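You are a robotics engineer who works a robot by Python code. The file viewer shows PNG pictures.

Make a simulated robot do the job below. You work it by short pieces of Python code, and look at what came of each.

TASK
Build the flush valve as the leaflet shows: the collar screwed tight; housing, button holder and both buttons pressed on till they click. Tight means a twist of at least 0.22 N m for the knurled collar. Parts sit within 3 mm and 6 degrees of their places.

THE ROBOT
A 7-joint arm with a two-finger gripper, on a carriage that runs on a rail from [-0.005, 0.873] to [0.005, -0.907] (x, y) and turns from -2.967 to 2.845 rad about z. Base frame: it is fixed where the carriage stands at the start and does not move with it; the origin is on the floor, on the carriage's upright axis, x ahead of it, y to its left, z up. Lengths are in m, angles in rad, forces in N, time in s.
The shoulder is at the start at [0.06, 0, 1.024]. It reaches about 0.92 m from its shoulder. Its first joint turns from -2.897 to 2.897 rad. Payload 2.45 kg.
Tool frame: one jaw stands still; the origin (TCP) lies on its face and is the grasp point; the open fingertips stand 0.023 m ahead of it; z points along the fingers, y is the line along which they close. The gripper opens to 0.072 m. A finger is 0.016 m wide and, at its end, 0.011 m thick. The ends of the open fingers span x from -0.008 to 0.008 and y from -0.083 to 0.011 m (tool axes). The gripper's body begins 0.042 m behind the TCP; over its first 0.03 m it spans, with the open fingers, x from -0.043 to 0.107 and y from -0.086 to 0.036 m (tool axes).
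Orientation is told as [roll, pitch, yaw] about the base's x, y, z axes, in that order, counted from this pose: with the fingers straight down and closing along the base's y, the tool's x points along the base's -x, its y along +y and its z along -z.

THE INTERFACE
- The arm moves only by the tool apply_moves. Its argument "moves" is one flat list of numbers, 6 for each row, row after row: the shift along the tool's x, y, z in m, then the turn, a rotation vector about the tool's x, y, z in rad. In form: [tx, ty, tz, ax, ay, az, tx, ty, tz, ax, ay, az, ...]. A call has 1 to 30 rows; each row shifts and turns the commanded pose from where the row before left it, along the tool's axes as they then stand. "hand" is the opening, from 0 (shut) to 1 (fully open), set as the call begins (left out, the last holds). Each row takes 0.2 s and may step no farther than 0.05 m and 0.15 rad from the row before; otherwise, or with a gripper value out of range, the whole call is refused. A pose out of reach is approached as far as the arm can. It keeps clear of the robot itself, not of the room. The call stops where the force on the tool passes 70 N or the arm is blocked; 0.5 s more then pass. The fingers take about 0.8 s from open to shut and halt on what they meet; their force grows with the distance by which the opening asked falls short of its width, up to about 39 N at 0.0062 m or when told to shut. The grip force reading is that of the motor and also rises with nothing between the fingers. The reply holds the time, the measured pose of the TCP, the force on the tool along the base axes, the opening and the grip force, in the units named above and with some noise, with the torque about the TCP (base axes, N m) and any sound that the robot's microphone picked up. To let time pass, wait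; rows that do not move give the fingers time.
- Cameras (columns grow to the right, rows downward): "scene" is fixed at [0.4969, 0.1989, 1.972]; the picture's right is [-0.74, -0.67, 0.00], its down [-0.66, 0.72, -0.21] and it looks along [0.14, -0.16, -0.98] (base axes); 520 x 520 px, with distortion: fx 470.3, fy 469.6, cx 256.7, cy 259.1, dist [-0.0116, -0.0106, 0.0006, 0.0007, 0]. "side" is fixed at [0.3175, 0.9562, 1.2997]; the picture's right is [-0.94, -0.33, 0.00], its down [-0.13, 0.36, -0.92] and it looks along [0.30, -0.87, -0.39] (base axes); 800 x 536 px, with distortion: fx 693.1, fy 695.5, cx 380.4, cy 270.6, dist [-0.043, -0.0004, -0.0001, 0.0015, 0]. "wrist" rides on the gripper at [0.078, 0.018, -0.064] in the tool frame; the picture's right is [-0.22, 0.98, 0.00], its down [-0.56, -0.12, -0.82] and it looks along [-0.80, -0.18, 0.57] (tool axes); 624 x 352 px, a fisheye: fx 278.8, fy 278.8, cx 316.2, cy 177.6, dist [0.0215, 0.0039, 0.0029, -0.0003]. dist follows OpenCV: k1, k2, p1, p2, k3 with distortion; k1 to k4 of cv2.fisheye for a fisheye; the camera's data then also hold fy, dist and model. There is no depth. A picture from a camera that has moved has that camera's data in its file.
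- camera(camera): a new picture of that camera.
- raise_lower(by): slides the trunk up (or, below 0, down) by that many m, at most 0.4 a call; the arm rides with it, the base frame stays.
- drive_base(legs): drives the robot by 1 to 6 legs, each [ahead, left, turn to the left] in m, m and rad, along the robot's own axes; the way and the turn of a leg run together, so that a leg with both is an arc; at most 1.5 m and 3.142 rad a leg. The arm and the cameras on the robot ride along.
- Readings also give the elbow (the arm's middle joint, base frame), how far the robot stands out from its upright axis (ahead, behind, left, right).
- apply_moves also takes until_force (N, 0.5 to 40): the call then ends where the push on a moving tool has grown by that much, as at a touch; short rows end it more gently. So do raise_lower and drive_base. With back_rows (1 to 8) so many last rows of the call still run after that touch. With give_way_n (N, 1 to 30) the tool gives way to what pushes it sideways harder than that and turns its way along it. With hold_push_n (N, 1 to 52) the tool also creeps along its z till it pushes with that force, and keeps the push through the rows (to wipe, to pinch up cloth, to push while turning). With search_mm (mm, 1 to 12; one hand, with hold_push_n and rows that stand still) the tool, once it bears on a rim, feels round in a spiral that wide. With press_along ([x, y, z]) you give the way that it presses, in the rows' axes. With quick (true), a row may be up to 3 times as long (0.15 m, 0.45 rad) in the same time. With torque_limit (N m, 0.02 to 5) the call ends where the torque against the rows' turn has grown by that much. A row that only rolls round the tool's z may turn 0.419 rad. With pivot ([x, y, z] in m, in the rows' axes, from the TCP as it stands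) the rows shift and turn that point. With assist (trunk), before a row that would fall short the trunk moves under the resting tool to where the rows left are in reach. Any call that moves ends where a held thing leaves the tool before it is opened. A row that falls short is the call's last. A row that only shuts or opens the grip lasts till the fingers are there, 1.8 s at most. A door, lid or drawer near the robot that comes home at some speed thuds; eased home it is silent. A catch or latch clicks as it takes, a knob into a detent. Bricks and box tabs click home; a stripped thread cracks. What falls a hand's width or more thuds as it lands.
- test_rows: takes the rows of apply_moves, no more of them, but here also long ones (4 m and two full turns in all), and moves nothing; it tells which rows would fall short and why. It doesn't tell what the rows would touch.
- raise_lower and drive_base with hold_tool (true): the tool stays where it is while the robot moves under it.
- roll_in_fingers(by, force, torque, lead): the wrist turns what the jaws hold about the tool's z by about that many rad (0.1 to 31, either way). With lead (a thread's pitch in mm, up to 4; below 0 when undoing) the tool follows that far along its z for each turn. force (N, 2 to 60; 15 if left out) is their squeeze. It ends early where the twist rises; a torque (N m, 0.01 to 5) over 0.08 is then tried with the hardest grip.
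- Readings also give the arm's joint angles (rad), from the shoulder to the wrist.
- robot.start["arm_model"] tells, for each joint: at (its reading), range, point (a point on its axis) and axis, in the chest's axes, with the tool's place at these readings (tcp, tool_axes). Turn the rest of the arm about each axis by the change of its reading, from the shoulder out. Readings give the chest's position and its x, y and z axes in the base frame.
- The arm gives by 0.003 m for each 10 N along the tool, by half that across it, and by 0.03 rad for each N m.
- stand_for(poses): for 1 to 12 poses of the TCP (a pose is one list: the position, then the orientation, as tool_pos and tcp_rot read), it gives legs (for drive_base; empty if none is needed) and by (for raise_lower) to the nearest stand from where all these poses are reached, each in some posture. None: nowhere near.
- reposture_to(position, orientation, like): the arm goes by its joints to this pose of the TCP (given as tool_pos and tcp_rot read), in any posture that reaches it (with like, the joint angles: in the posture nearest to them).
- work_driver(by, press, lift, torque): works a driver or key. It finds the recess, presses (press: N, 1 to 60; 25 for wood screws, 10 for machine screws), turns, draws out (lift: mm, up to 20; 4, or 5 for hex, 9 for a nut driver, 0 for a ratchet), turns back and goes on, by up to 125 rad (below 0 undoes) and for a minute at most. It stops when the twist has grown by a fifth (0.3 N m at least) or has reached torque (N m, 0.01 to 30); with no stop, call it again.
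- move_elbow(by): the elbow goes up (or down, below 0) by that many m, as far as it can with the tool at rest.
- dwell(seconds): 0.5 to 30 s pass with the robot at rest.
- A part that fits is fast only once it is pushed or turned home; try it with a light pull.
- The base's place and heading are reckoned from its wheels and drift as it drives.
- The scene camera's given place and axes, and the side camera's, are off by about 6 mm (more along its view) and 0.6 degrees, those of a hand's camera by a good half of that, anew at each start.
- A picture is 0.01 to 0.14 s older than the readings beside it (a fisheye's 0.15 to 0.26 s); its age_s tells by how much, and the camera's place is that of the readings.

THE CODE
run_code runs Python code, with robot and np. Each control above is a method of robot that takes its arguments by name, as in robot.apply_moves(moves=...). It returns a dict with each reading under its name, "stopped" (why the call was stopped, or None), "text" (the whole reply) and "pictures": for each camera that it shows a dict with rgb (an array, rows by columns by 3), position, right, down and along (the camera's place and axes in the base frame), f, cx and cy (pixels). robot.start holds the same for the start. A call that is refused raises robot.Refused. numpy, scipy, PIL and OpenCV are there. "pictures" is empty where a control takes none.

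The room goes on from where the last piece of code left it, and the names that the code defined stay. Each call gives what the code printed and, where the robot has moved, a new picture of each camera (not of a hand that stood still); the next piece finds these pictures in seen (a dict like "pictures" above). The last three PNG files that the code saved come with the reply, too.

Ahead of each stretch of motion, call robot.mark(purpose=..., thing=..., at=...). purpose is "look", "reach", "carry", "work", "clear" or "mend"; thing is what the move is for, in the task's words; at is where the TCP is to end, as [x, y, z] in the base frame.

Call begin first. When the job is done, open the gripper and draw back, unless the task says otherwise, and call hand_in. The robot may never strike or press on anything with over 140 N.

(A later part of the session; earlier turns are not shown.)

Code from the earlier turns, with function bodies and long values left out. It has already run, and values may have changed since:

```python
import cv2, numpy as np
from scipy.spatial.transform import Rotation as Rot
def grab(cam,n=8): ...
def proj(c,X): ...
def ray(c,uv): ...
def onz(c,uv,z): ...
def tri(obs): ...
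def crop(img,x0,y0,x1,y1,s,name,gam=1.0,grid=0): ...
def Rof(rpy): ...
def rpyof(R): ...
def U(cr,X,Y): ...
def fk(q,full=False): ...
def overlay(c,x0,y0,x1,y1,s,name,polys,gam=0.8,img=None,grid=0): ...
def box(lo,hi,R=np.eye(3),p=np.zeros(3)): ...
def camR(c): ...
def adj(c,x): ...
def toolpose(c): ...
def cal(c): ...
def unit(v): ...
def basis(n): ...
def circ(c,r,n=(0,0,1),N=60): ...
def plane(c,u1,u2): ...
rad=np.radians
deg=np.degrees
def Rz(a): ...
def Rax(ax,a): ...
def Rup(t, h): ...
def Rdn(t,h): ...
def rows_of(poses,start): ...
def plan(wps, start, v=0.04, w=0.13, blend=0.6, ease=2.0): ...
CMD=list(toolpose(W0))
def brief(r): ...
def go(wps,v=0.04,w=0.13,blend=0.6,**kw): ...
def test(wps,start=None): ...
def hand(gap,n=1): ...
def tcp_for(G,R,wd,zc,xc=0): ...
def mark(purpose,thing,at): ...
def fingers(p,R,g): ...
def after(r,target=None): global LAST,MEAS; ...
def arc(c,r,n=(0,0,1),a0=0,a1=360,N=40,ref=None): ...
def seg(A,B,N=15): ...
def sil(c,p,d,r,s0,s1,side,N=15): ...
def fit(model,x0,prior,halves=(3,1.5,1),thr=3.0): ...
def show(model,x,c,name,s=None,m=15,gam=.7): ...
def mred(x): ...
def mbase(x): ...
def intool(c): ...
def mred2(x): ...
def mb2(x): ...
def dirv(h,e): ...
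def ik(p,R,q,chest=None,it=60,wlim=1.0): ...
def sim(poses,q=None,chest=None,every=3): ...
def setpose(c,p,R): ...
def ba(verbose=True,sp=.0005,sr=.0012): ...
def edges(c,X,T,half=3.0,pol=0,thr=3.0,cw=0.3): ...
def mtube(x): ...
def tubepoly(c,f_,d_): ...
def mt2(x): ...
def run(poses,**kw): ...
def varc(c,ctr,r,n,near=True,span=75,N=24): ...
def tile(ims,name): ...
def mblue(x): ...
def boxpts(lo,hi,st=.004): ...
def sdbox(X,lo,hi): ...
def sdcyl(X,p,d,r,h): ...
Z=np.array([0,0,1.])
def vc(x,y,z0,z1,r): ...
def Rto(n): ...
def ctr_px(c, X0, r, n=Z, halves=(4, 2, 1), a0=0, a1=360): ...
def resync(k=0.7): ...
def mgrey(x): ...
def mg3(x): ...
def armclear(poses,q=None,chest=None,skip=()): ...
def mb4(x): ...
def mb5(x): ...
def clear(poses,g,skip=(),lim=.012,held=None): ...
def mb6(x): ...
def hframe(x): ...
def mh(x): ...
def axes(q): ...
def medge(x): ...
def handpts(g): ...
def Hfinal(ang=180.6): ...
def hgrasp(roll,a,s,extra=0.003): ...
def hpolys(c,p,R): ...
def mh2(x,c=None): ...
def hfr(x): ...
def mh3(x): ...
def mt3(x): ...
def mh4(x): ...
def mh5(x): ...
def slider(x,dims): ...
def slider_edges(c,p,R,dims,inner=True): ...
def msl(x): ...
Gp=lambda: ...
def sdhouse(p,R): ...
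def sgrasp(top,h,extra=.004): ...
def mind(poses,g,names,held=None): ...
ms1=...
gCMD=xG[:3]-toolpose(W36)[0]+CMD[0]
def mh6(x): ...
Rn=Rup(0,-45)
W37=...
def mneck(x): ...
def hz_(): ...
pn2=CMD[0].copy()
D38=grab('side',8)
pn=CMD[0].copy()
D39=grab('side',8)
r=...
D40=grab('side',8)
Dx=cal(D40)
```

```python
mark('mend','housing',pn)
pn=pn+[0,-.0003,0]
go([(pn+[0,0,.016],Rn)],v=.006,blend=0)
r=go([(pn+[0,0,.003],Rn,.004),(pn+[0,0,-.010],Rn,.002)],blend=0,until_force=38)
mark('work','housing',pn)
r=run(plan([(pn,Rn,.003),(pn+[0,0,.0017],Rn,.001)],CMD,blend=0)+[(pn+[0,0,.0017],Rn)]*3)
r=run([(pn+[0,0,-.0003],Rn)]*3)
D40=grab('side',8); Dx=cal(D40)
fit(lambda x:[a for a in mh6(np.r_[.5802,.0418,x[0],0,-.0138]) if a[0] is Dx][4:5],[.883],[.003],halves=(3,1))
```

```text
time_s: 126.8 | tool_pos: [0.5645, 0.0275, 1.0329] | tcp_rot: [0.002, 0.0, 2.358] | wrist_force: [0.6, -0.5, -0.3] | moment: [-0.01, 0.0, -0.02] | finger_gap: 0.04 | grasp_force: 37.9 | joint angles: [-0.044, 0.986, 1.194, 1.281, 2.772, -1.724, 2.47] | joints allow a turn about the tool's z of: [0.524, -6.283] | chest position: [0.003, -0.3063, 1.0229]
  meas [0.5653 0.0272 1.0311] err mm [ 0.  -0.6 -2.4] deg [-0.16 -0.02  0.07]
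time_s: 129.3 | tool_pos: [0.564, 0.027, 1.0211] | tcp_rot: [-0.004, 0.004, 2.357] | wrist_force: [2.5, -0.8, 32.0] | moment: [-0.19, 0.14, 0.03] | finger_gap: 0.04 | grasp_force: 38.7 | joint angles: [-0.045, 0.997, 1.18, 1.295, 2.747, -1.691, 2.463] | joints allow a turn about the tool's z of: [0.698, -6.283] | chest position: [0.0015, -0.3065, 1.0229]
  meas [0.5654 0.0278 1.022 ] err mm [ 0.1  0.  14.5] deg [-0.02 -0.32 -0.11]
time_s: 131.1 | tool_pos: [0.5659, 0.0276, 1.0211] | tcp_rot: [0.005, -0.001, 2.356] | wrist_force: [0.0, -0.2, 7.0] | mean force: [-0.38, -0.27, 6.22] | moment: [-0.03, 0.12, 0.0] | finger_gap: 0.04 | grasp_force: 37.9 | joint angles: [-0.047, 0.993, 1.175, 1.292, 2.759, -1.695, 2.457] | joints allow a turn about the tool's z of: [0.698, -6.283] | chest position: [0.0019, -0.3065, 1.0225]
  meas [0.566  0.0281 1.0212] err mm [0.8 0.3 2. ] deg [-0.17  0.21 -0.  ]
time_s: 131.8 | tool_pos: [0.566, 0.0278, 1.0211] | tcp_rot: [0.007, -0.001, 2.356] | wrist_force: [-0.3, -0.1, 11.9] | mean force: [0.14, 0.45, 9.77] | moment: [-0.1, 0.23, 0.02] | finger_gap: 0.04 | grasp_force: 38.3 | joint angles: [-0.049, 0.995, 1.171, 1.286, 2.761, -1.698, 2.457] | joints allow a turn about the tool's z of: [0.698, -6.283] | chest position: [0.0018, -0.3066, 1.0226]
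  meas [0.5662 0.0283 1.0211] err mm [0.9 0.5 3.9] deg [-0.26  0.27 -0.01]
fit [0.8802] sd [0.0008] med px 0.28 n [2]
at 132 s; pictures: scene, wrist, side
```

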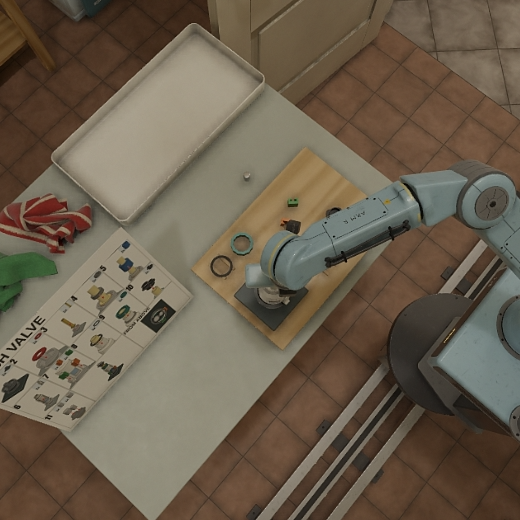

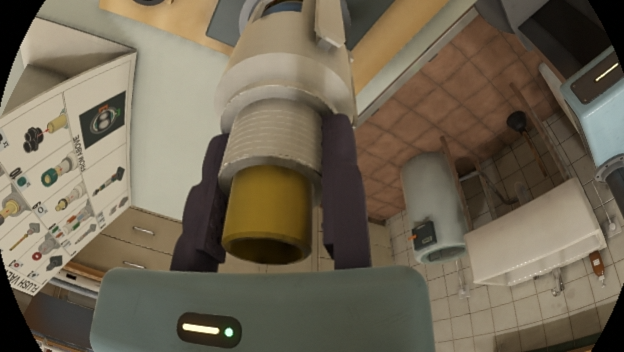

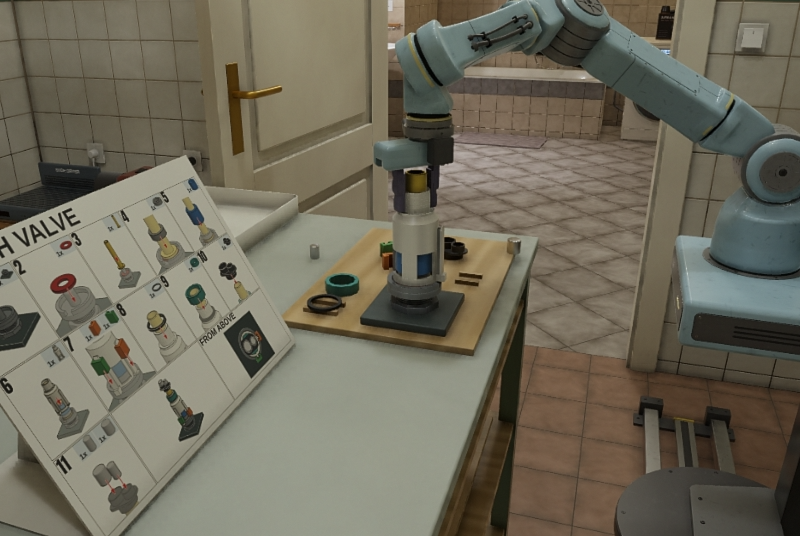

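```python
mark('mend','housing',pn+[0,0,.008])
run([(pn+[0,0,.004],Rn),(pn+[0,0,.008],Rn),(pn+[0,0,.008],Rn),(pn+[0,0,.008],Rn)])
D41,S41,W41=grab('side',10),grab('scene',10),grab('wrist',6); Dx,Sx,Wx=cal(D41),cal(S41),cal(W41)
def mh7(x):
    a=unit([x[3],x[4],1]); p=x[:3]
    return [(Dx,sil(Dx,p,a,.0332,.05,.09,1,8)),(Dx,sil(Dx,p,a,.0332,.002,.09,-1,25)),(Dx,arc(p+a*.093,.0332,a,40,170)),(Dx,arc(p,.0332,a,30,160)),(Sx,arc(p,.0332,a,80,160)),(Sx,arc(p+a*.093,.0332,a,80,160))]
xq=fit(mh7,np.r_[.5802,.0415,.894,0,0],[.002]*3+[.01,.01],halves=(2,1.5,1))
tile([show(mh7,xq,Dx,None,s=8,m=25),crop(S41,245,265,300,320,14,None,.7)],'a.png')
tile([crop(W41,200,0,380,280,4,None,.8),crop(W37,200,0,380,280,4,None,.8)],'b.png')
```

```text
time_s: 132.7 | tool_pos: [0.5649, 0.0278, 1.0252] | tcp_rot: [0.003, -0.001, 2.356] | wrist_force: [1.0, 0.1, -0.1] | mean force: [-0.02, 0.24, -0.29] | moment: [-0.02, -0.01, 0.01] | finger_gap: 0.04 | grasp_force: 38.1 | joint angles: [-0.042, 0.997, 1.19, 1.288, 2.758, -1.712, 2.468] | joints allow a turn about the tool's z of: [0.698, -6.283] | chest position: [0.0023, -0.3063, 1.0225]
  meas [0.5662 0.0278 1.0247] err mm [ 0.9 -0.  -0.8] deg [-0.09  0.03  0.  ]
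fit [0.5789 0.0402 0.8941 0.0109 0.0015] sd [0.0002 0.0002 0.0001 0.0032 0.0026] med px 0.18 n [3, 22, 37, 40, 40, 31]
None (366, 192, 8)
at 133 s; pictures: scene, wrist, side, a.png, b.png
```

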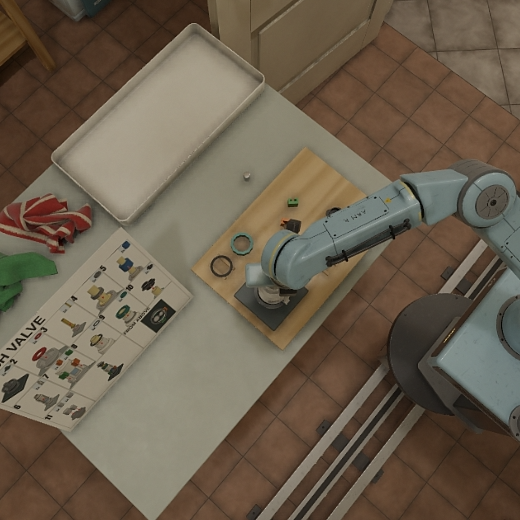

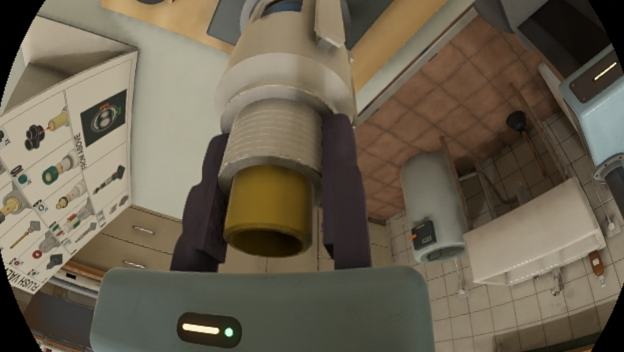

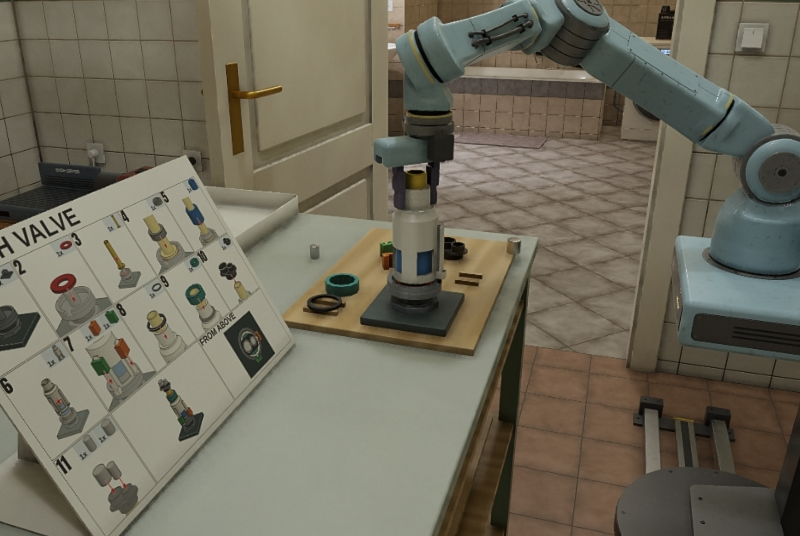

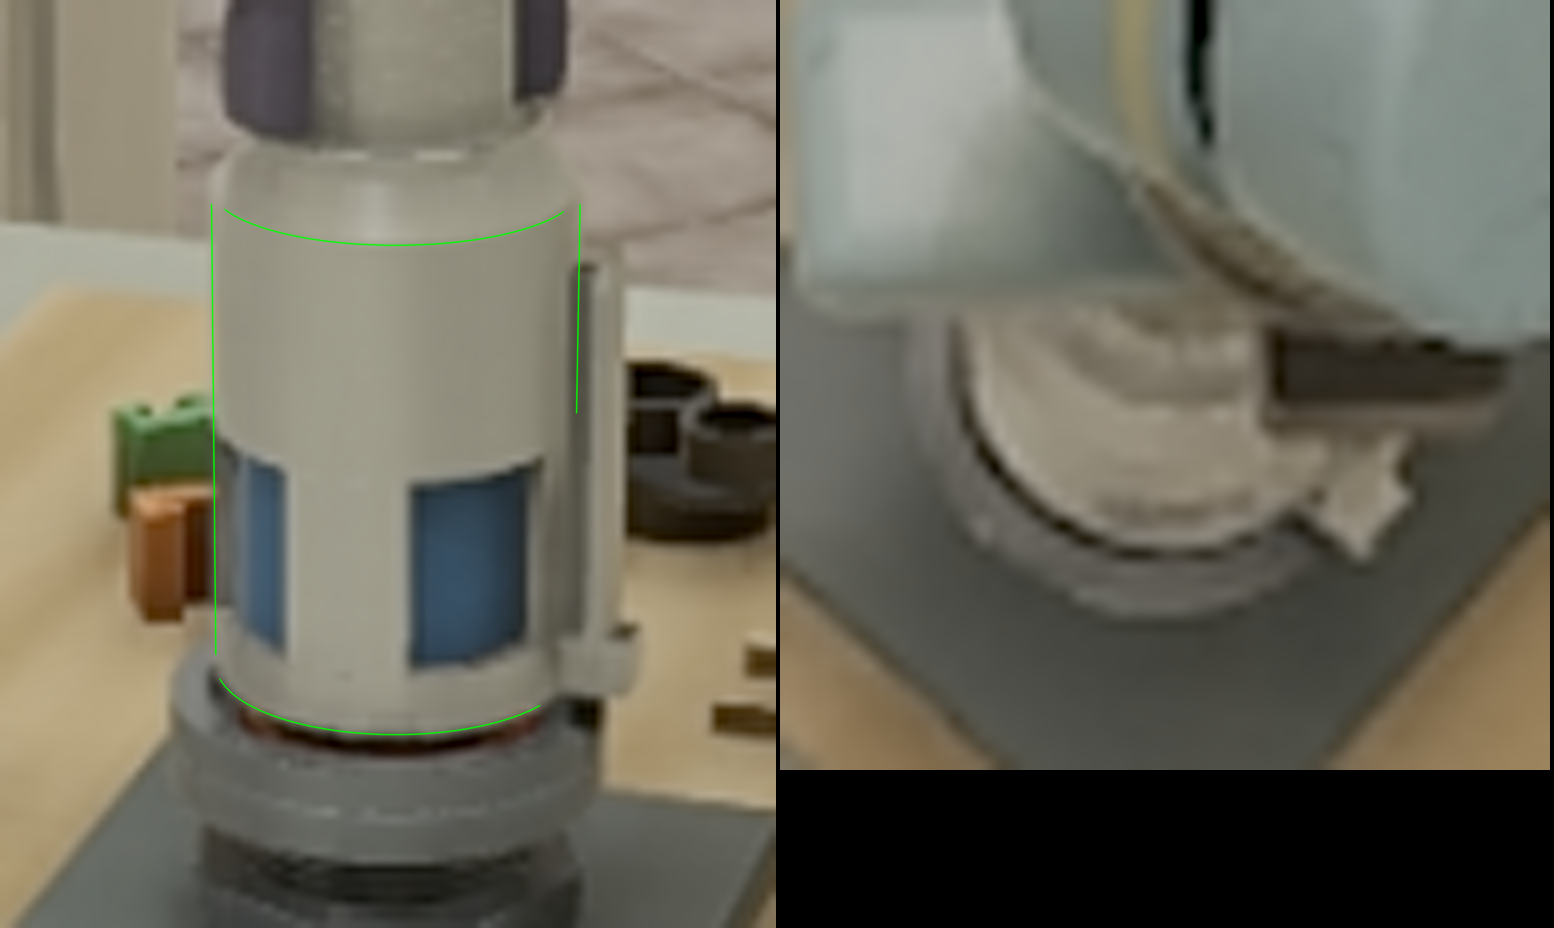

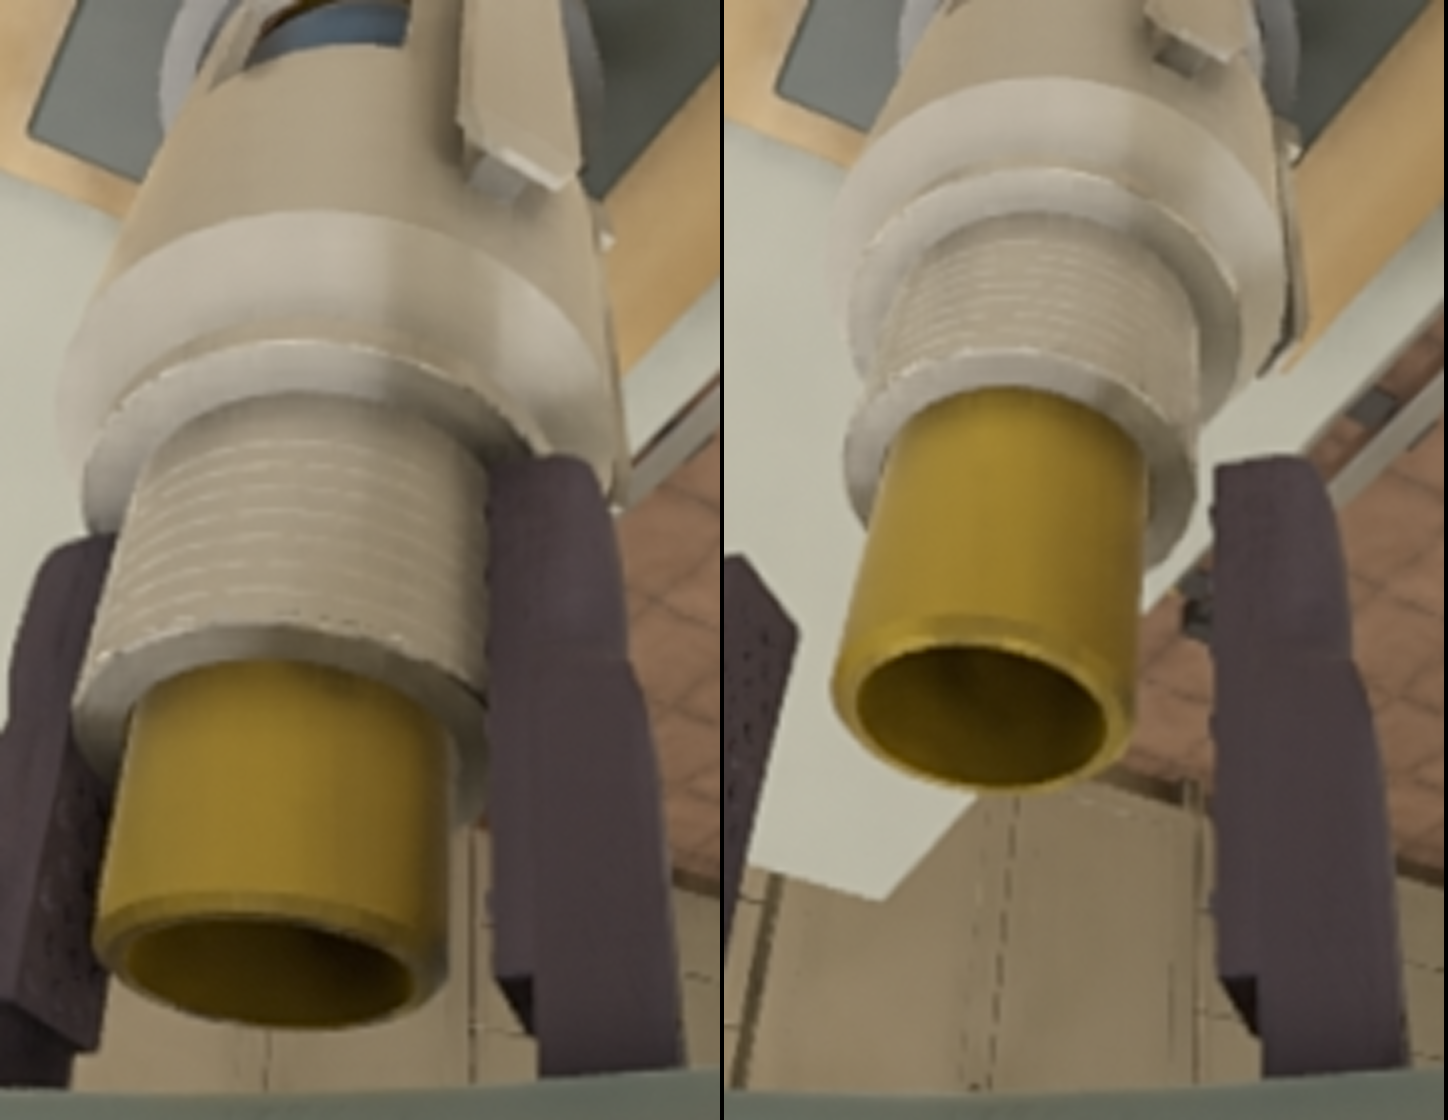

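```python
import inspect
Sx=cal(grab('scene',10)); Dx=cal(grab('side',10)); Wx=cal(grab('wrist',6))
x=fit(mh7,[0.5789,0.0402,0.8941,0.011,0],[.003,.003,.003,.03,.03]); xh=x
a=show(mh7,x,Dx,'a.png',m=40); b=show(mh7,x,Sx,'b.png',m=30)
from PIL import Image
Image.fromarray(Wx['rgb']).resize((1248,704),Image.BICUBIC).save('c.png')
```

```text
fit [0.5788 0.0402 0.8941 0.0109 0.0016] sd [0.0002 0.0002 0.0001 0.0031 0.0026] med px 0.18 n [3, 21, 36, 40, 40, 32]
a.png (351, 177, 6)
b.png (230, 261, 12)
at 133 s; pictures: a.png, b.png, c.png
```

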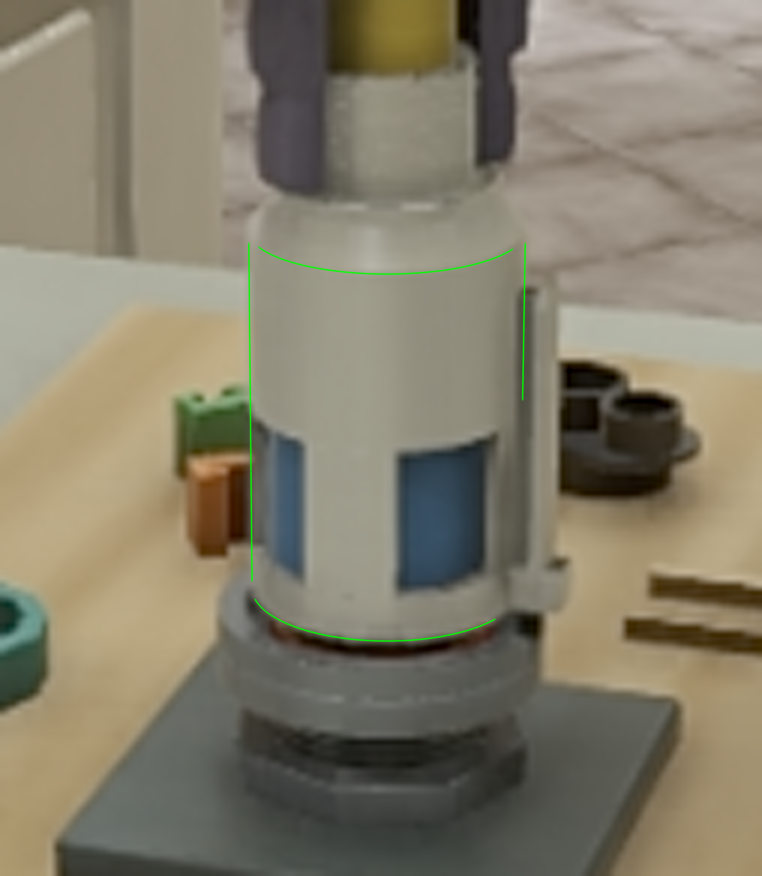

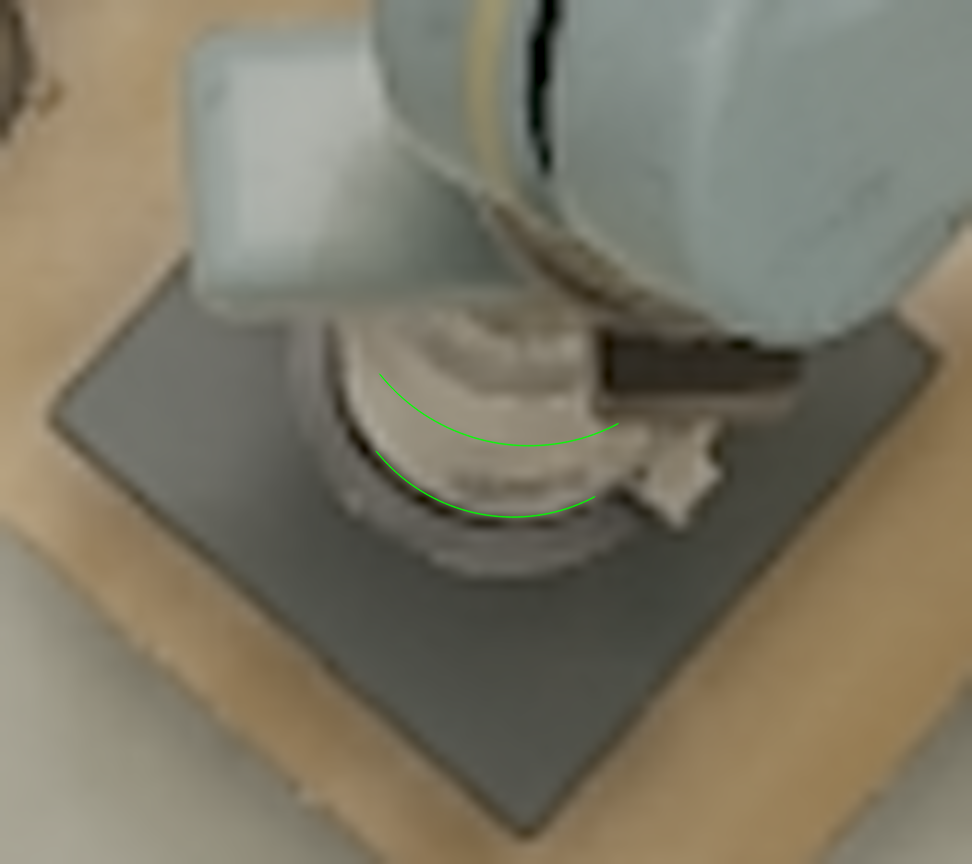

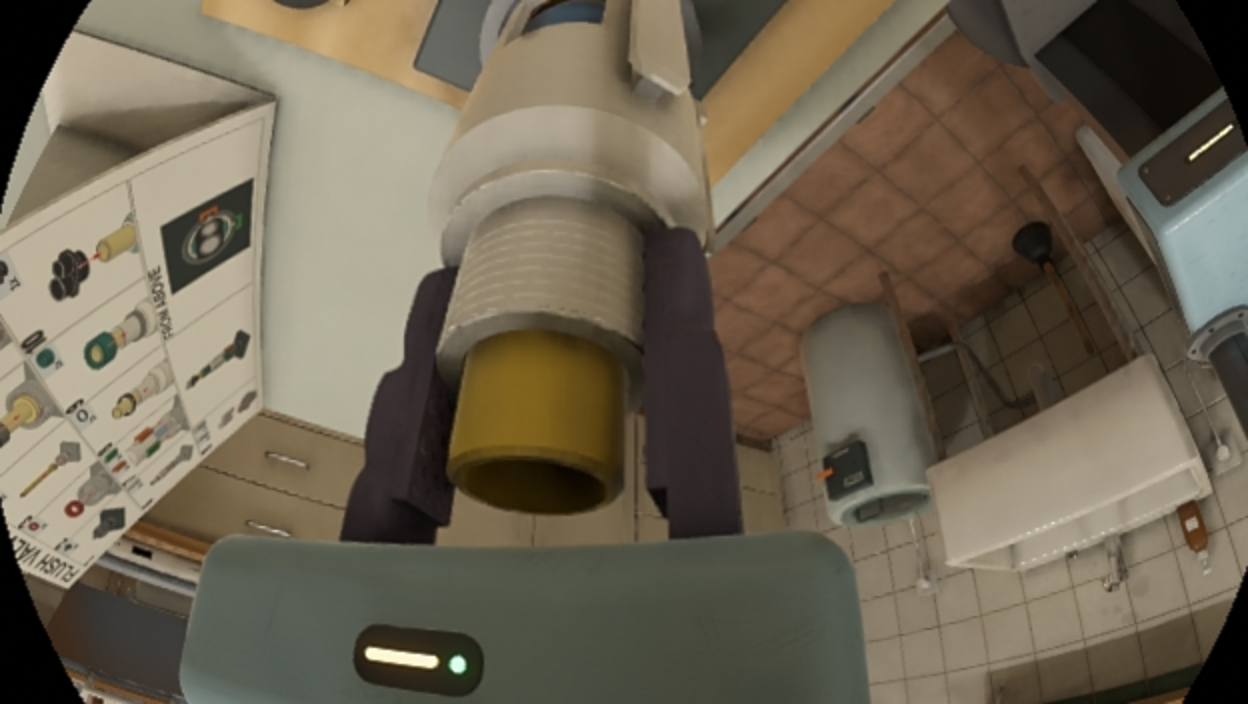

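```python
Rn2=Rot.from_rotvec([0,-.007,0]).as_matrix()@Rn
p1=CMD[0]+np.array([.0003,.0009,-.002]); p2=p1.copy(); p2[2]=1.0135
mark('mend','housing',p2)
r=run([(p1,Rn2),(p1+(p2-p1)*.25,Rn2),(p1+(p2-p1)*.5,Rn2),(p1+(p2-p1)*.75,Rn2),(p2,Rn2)],until_force=6)
print(r.get('heard'))
Sx=cal(grab('scene',10)); Dx=cal(grab('side',10))
x=fit(mh7,[0.580,0.0413,0.8941-(1.0255-MEAS[0][2]),0.004,0],[.003,.003,.003,.03,.03]); xh=x
a=show(mh7,x,Dx,'a.png',m=40)
```

```text
time_s: 134.2 | tool_pos: [0.566, 0.0287, 1.013] | tcp_rot: [-0.009, 0.001, 2.357] | wrist_force: [-2.4, -3.2, 1.5] | moment: [0.14, 0.0, -0.03] | finger_gap: 0.04 | grasp_force: 38.0 | joint angles: [-0.037, 1.007, 1.187, 1.314, 2.723, -1.667, 2.463] | joints allow a turn about the tool's z of: [0.698, -6.283] | chest position: [0.002, -0.3066, 1.0225] | heard: snap
  meas [0.5659 0.0285 1.0142] err mm [ 0.3 -0.2  0.7] deg [ 0.31 -0.02  0.03]
snap
fit [ 0.5796  0.042   0.8876 -0.0207  0.0581] sd [0.0002 0.0002 0.0002 0.0029 0.0028] med px 0.2 n [3, 22, 37, 21, 40, 35]
a.png (351, 182, 6)
at 134 s; pictures: scene, wrist, side, a.png
```

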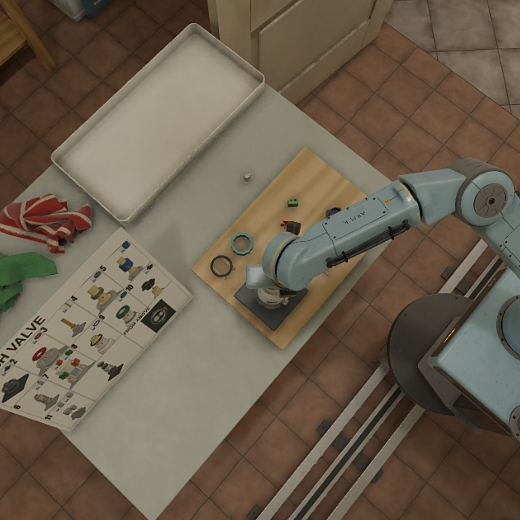

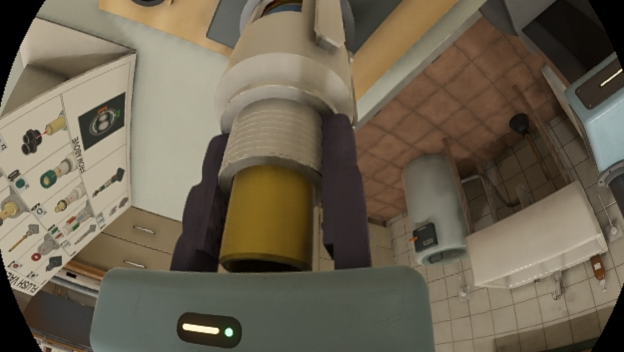

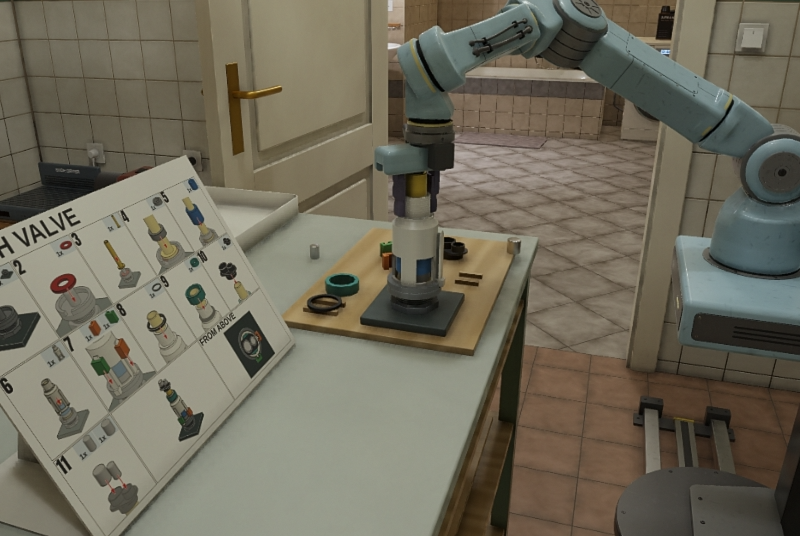

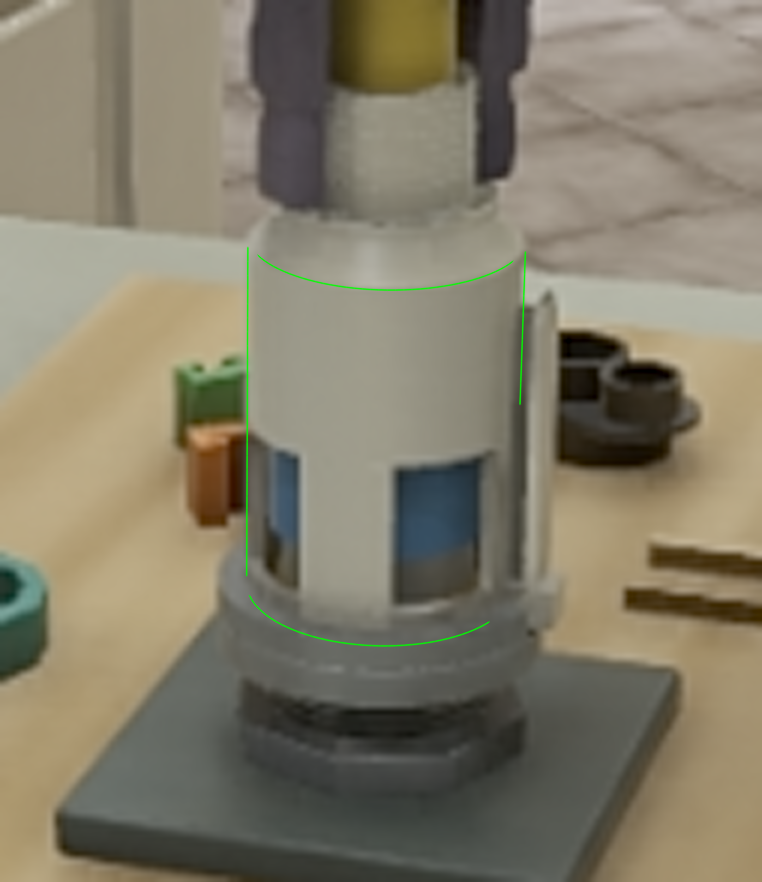

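```python
pn2=CMD[0]+np.array([-.0003,-.0005,.0006])
mark('work','housing',pn2)
r=run([(pn2-Z*.003,Rn2),(pn2-Z*.006,Rn2),(pn2-Z*.006,Rn2)]); print(r.get('heard'))
r=run([(pn2-Z*.002,Rn2),(pn2+Z*.0012,Rn2),(pn2+Z*.0012,Rn2),(pn2+Z*.0012,Rn2)]); print(r.get('heard'))
```

```text
time_s: 134.9 | tool_pos: [0.5659, 0.0286, 1.013] | tcp_rot: [-0.011, 0.001, 2.357] | wrist_force: [1.6, -0.5, 14.0] | moment: [-0.01, 0.06, 0.04] | finger_gap: 0.04 | grasp_force: 38.1 | joint angles: [-0.037, 1.007, 1.185, 1.314, 2.721, -1.663, 2.461] | joints allow a turn about the tool's z of: [0.698, -6.283] | chest position: [0.0017, -0.3067, 1.0228]
  meas [0.5659 0.0285 1.0142] err mm [0.6 0.2 6.1] deg [ 0.35 -0.06  0.02]
None
time_s: 135.8 | tool_pos: [0.566, 0.0287, 1.013] | tcp_rot: [-0.009, 0.001, 2.357] | wrist_force: [-0.3, -0.7, -3.6] | mean force: [-0.47, -0.62, -2.65] | moment: [0.1, -0.09, -0.03] | finger_gap: 0.04 | grasp_force: 38.0 | joint angles: [-0.037, 1.004, 1.183, 1.316, 2.726, -1.663, 2.459] | joints allow a turn about the tool's z of: [0.698, -6.283] | chest position: [0.0023, -0.3063, 1.0224]
  meas [0.5659 0.0285 1.0142] err mm [ 0.6  0.3 -1.1] deg [ 0.31 -0.01  0.02]
None
at 136 s; pictures: scene, wrist, side
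```

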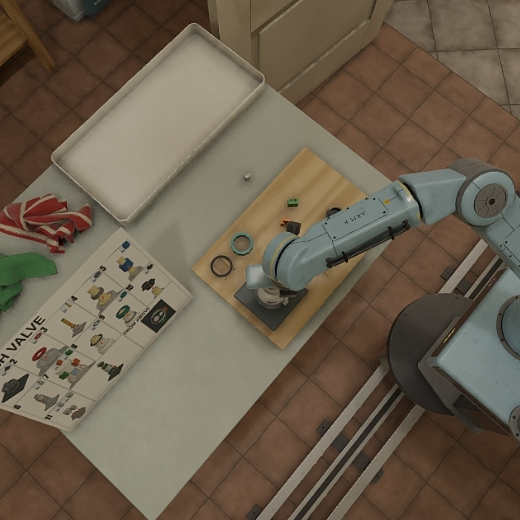

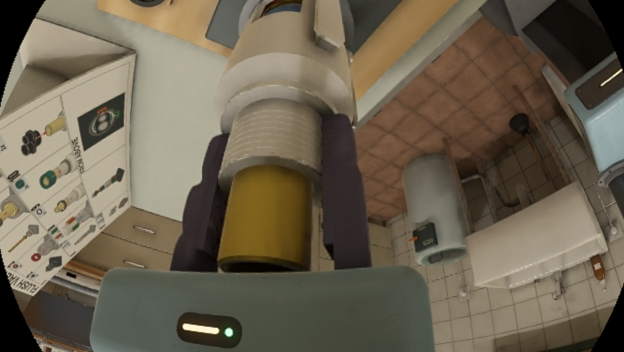

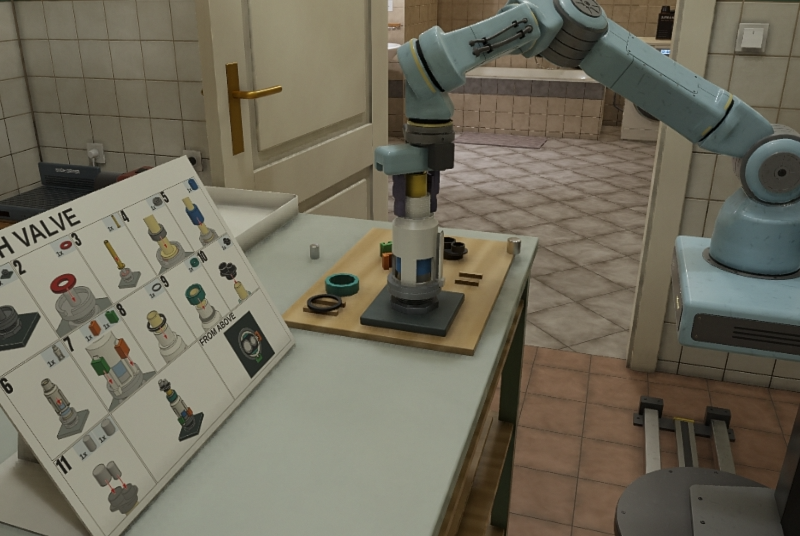

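```python
hG=-45.3
pg,Rg=sgrasp(gCMD,hG)
ty=Rn2[:,1]
pa=pn2-Z*.0004+np.array([.0002,0,0]); pb=pa+ty*.003; pc=pb+Z*.085
hov=pg-Rg[:,2]*.035+Z*.005
mid=np.array([0.605,-0.08,1.07])
wps=[(pb+Z*.004,Rn2,.01),(pc,Rn2,.03),(mid,Rup(20,hG)),(hov+Z*.04,Rg),(hov,Rg,.03)]
poses=plan(wps,[pa,Rn2],.04,.13,.6)
clear(poses,.052); armclear(poses); sim(poses)
print(pg,hov)
for p,R in poses[:8]: print(p.round(4))
clear([(pg,Rg)],.036,lim=.02)
```

```text
{'fix-tube': (5.5, 0), 'fix-housing': (-0.5, 0), 'mov-housing': (7.3, 0), 'body-tube': (8.5, 0)} 14
arm {'tube': (0.022, 11), 'housing': (0.012, 13)} [ 0.07  1.1   0.9   1.62  1.91 -1.7   2.81]
0 [-0.02  1.03  1.23  1.31  2.71 -1.72  2.5 ] err 0.0 dq 0.05 elbow [0.41 0.04 0.2 ]
3 [-0.02  1.01  1.38  1.2   2.79 -1.97  2.61] err 0.0 dq 0.09 elbow [0.41 0.04 0.21]
6 [ 0.13  0.98  1.36  1.39  2.56 -1.98  2.61] err 0.0 dq 0.1 elbow [ 0.4  -0.01  0.22]
9 [ 0.15  1.03  1.17  1.57  2.17 -1.85  2.69] err 0.0 dq 0.13 elbow [ 0.42 -0.02  0.2 ]
12 [ 0.09  1.11  0.94  1.62  1.92 -1.74  2.81] err 0.0 dq 0.05 elbow [ 0.43 -0.    0.16]
13 [ 0.07  1.1   0.9   1.62  1.91 -1.7   2.81] err 0.0 dq 0.04 elbow [0.43 0.   0.16]
[ 0.67349664 -0.16579684  0.85822508] [ 0.65578735 -0.14790111  0.88753812]
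[0.5647 0.0274 1.0174]
[0.5636 0.0263 1.0346]
[0.5634 0.026  1.062 ]
[0.5651 0.0216 1.086 ]
[ 0.5737 -0.0003  1.0906]
[ 0.5869 -0.0339  1.0824]
[ 0.6003 -0.0664  1.0705]
[ 0.6128 -0.0898  1.047 ]
{'fix-table': (16.9, 0), 'fix-board': (5.3, 0), 'fix-green': (-3.7, 0), 'mov-table': (16.9, 0), 'mov-board': (5.3, 0), 'mov-orange': (9.1, 0), 'mov-green': (9.8, 0), 'body-orange': (14.7, 0), 'block-orange': (14.0, 0), 'wrist-housing': (19.5, 0)} 1
at 136 s; pictures: none, as the robot has not moved
```

```python
mark('clear','housing',pc)
r=run([(pa,Rn2)]); print(r.get('heard'))
r=hand(.052); print(r.get('heard'))
lift=[(pb,Rn2)]+plan(wps[1:],[pb,Rn2],.04,.13,.6)
clear(lift,.052)
r=run(lift[:5]); print(r.get('heard'))
if not r['stopped'] and not r.get('heard'):
    mark('reach','green slider',pg)
    r=run(lift[5:],hand=.036/.072); print(r.get('heard'))
    Wx=cal(grab('wrist',6)); tp=toolpose(grab('wrist',1))[0]
    x=fit(ms1,list(gCMD+tp-CMD[0])+[rad(hG)],[.002,.002,.002,.05]); show(ms1,x,Wx,'a.png',m=40); print(x[:3]-tp+CMD[0],deg(x[3]))
```

```text
time_s: 136.1 | tool_pos: [0.566, 0.0287, 1.013] | tcp_rot: [-0.009, 0.001, 2.357] | wrist_force: [0.1, -0.5, -0.3] | moment: [0.08, 0.02, 0.02] | finger_gap: 0.04 | grasp_force: 38.0 | joint angles: [-0.037, 1.004, 1.183, 1.316, 2.724, -1.663, 2.459] | joints allow a turn about the tool's z of: [0.698, -6.283] | chest position: [0.0022, -0.3064, 1.0225]
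  meas [0.5659 0.0284 1.0142] err mm [0.4 0.2 0.5] deg [ 0.31 -0.01  0.01]
None
time_s: 136.7 | tool_pos: [0.5656, 0.0285, 1.013] | tcp_rot: [-0.009, 0.01, 2.353] | wrist_force: [-0.4, -1.0, 1.7] | mean force: [-0.68, -0.83, 1.02] | moment: [-0.02, 0.03, -0.01] | finger_gap: 0.0518 | grasp_force: 0.0 | joint angles: [-0.04, 1.0, 1.178, 1.318, 2.723, -1.663, 2.463] | joints allow a turn about the tool's z of: [0.698, -6.283] | chest position: [0.0021, -0.3065, 1.0226]
  meas [0.5651 0.0276 1.0141] err mm [-0.4 -0.6  0.4] deg [-0.   -0.31 -0.01]
None
{'fix-tube': (7.4, 1), 'fix-housing': (1.4, 1), 'mov-housing': (3.3, 0), 'body-tube': (4.7, 0), 'block-tube': (11.6, 0)} 15
time_s: 138.2 | tool_pos: [0.5659, 0.018, 1.0887] | tcp_rot: [-0.009, 0.03, 2.357] | wrist_force: [-0.5, -0.3, -0.6] | moment: [0.01, 0.0, 0.0] | finger_gap: 0.0518 | grasp_force: 0.1 | joint angles: [-0.044, 0.916, 1.218, 1.206, 2.857, -1.857, 2.484] | joints allow a turn about the tool's z of: [0.524, -6.283] | chest position: [0.0023, -0.3062, 1.0221]
  meas [0.5673 0.0187 1.0886] err mm [ 0.6  1.1 -0.9] deg [ 0.15 -0.19 -0.  ]
None
time_s: 140.5 | tool_pos: [0.6562, -0.148, 0.8848] | tcp_rot: [0.001, 0.802, 2.348] | wrist_force: [-0.1, 0.8, -0.9] | moment: [0.02, 0.03, 0.05] | finger_gap: 0.036 | grasp_force: 0.1 | joint angles: [0.04, 1.082, 0.855, 1.62, 1.915, -1.653, 2.798] | joints allow a turn about the tool's z of: [0.175, -6.109] | chest position: [0.0027, -0.3068, 1.022]
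  meas [ 0.6569 -0.1468  0.8855] err mm [ 1.1  1.1 -2. ] deg [-0.06 -0.07 -0.18]
None
fit [ 0.6921 -0.1653  0.8563 -0.7691] sd [0.0001 0.     0.0004 0.0053] med px 0.21 n [10, 8, 8, 3, 4, 5, 3, 3, 3, 1, 3, 2, 10, 10]
a.png (231, 27, 7)
[ 0.69105649 -0.16647434  0.85826775] -44.0665310300926
at 141 s; pictures: scene, wrist, side, a.png
```

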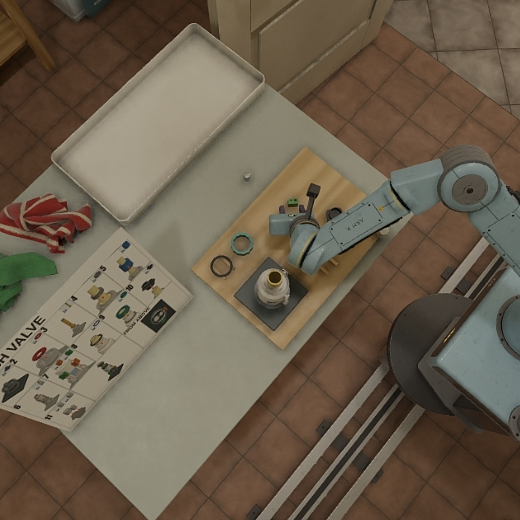

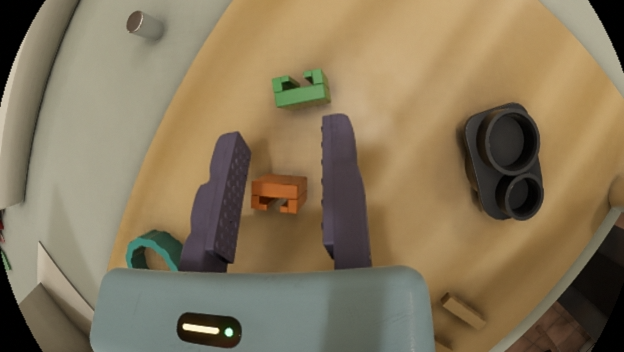

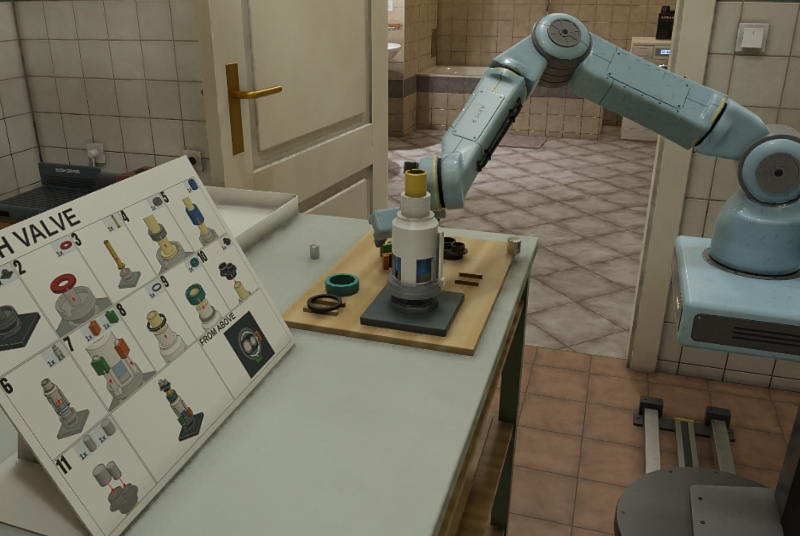

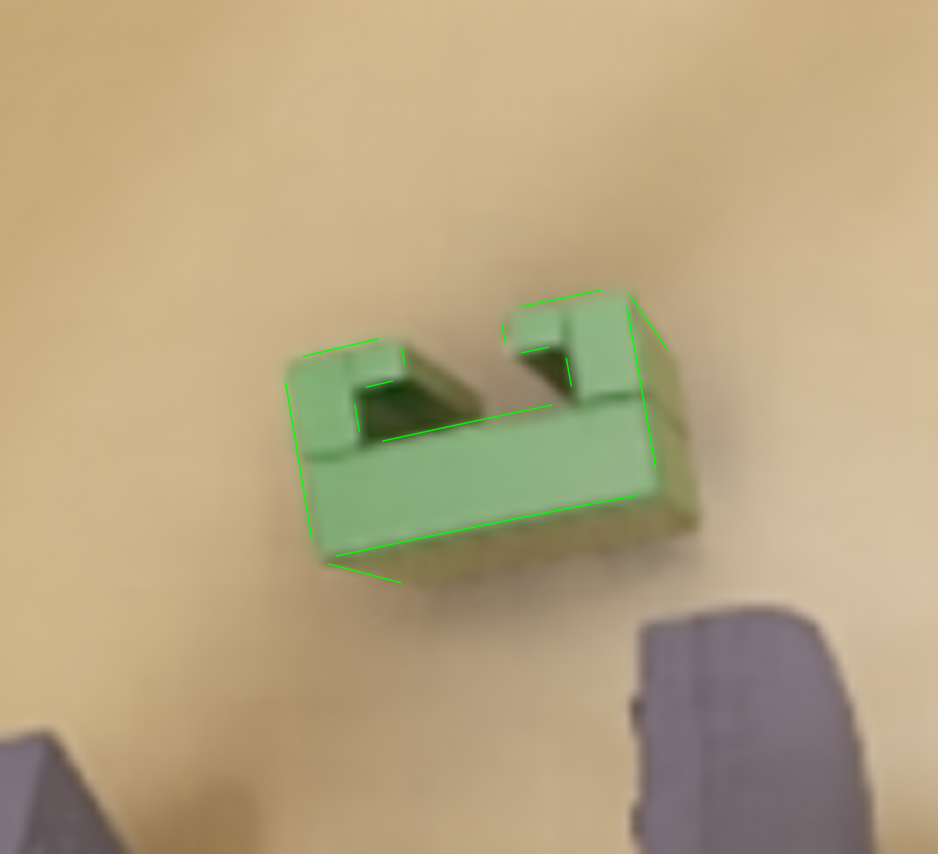

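```python
WH1=Wx  # holder seen well from here
hG=-44.8
gtop=np.array([0.6914,-0.1662,0.8578]); pg,Rg=sgrasp(gtop,hG,.0034)
r=go([(pg,Rg)],v=.02,blend=.5); print(r.get('heard'))
Wx=cal(grab('wrist',6)); tp,tR=toolpose(grab('wrist',1))
x=fit(ms1,[0.6921,-0.1653,0.8563,rad(hG)],[.002,.002,.002,.05]); show(ms1,x,Wx,'a.png',m=40); print('in tool',tR.T@(x[:3]-tp),deg(x[3]),'planned',Rg.T@(gtop-pg))
```

```text
time_s: 141.7 | tool_pos: [0.6707, -0.167, 0.8581] | tcp_rot: [-0.001, 0.803, 2.359] | wrist_force: [0.4, 0.5, 0.5] | moment: [-0.01, 0.0, -0.01] | finger_gap: 0.036 | grasp_force: 0.1 | joint angles: [0.075, 1.145, 0.852, 1.593, 1.833, -1.623, 2.773] | joints allow a turn about the tool's z of: [0.175, -5.934] | chest position: [0.0028, -0.3068, 1.022]
  meas [ 0.6716 -0.1648  0.8593] err mm [-0.7  1.7 -0.3] deg [-0.03 -0.01 -0.1 ]
None
fit [ 0.693  -0.165   0.8571 -0.7602] sd [0.0001 0.0001 0.0004 0.0071] med px 0.23 n [4, 8, 8, 2, 2, 0, 0, 0, 0, 1, 0, 0, 5, 0]
a.png (211, 71, 6)
in tool [ 0.00904594 -0.01495819  0.01254993] -43.557083308108375 planned [ 0.00802699 -0.0137      0.01091662]
at 142 s; pictures: scene, wrist, side, a.png
```

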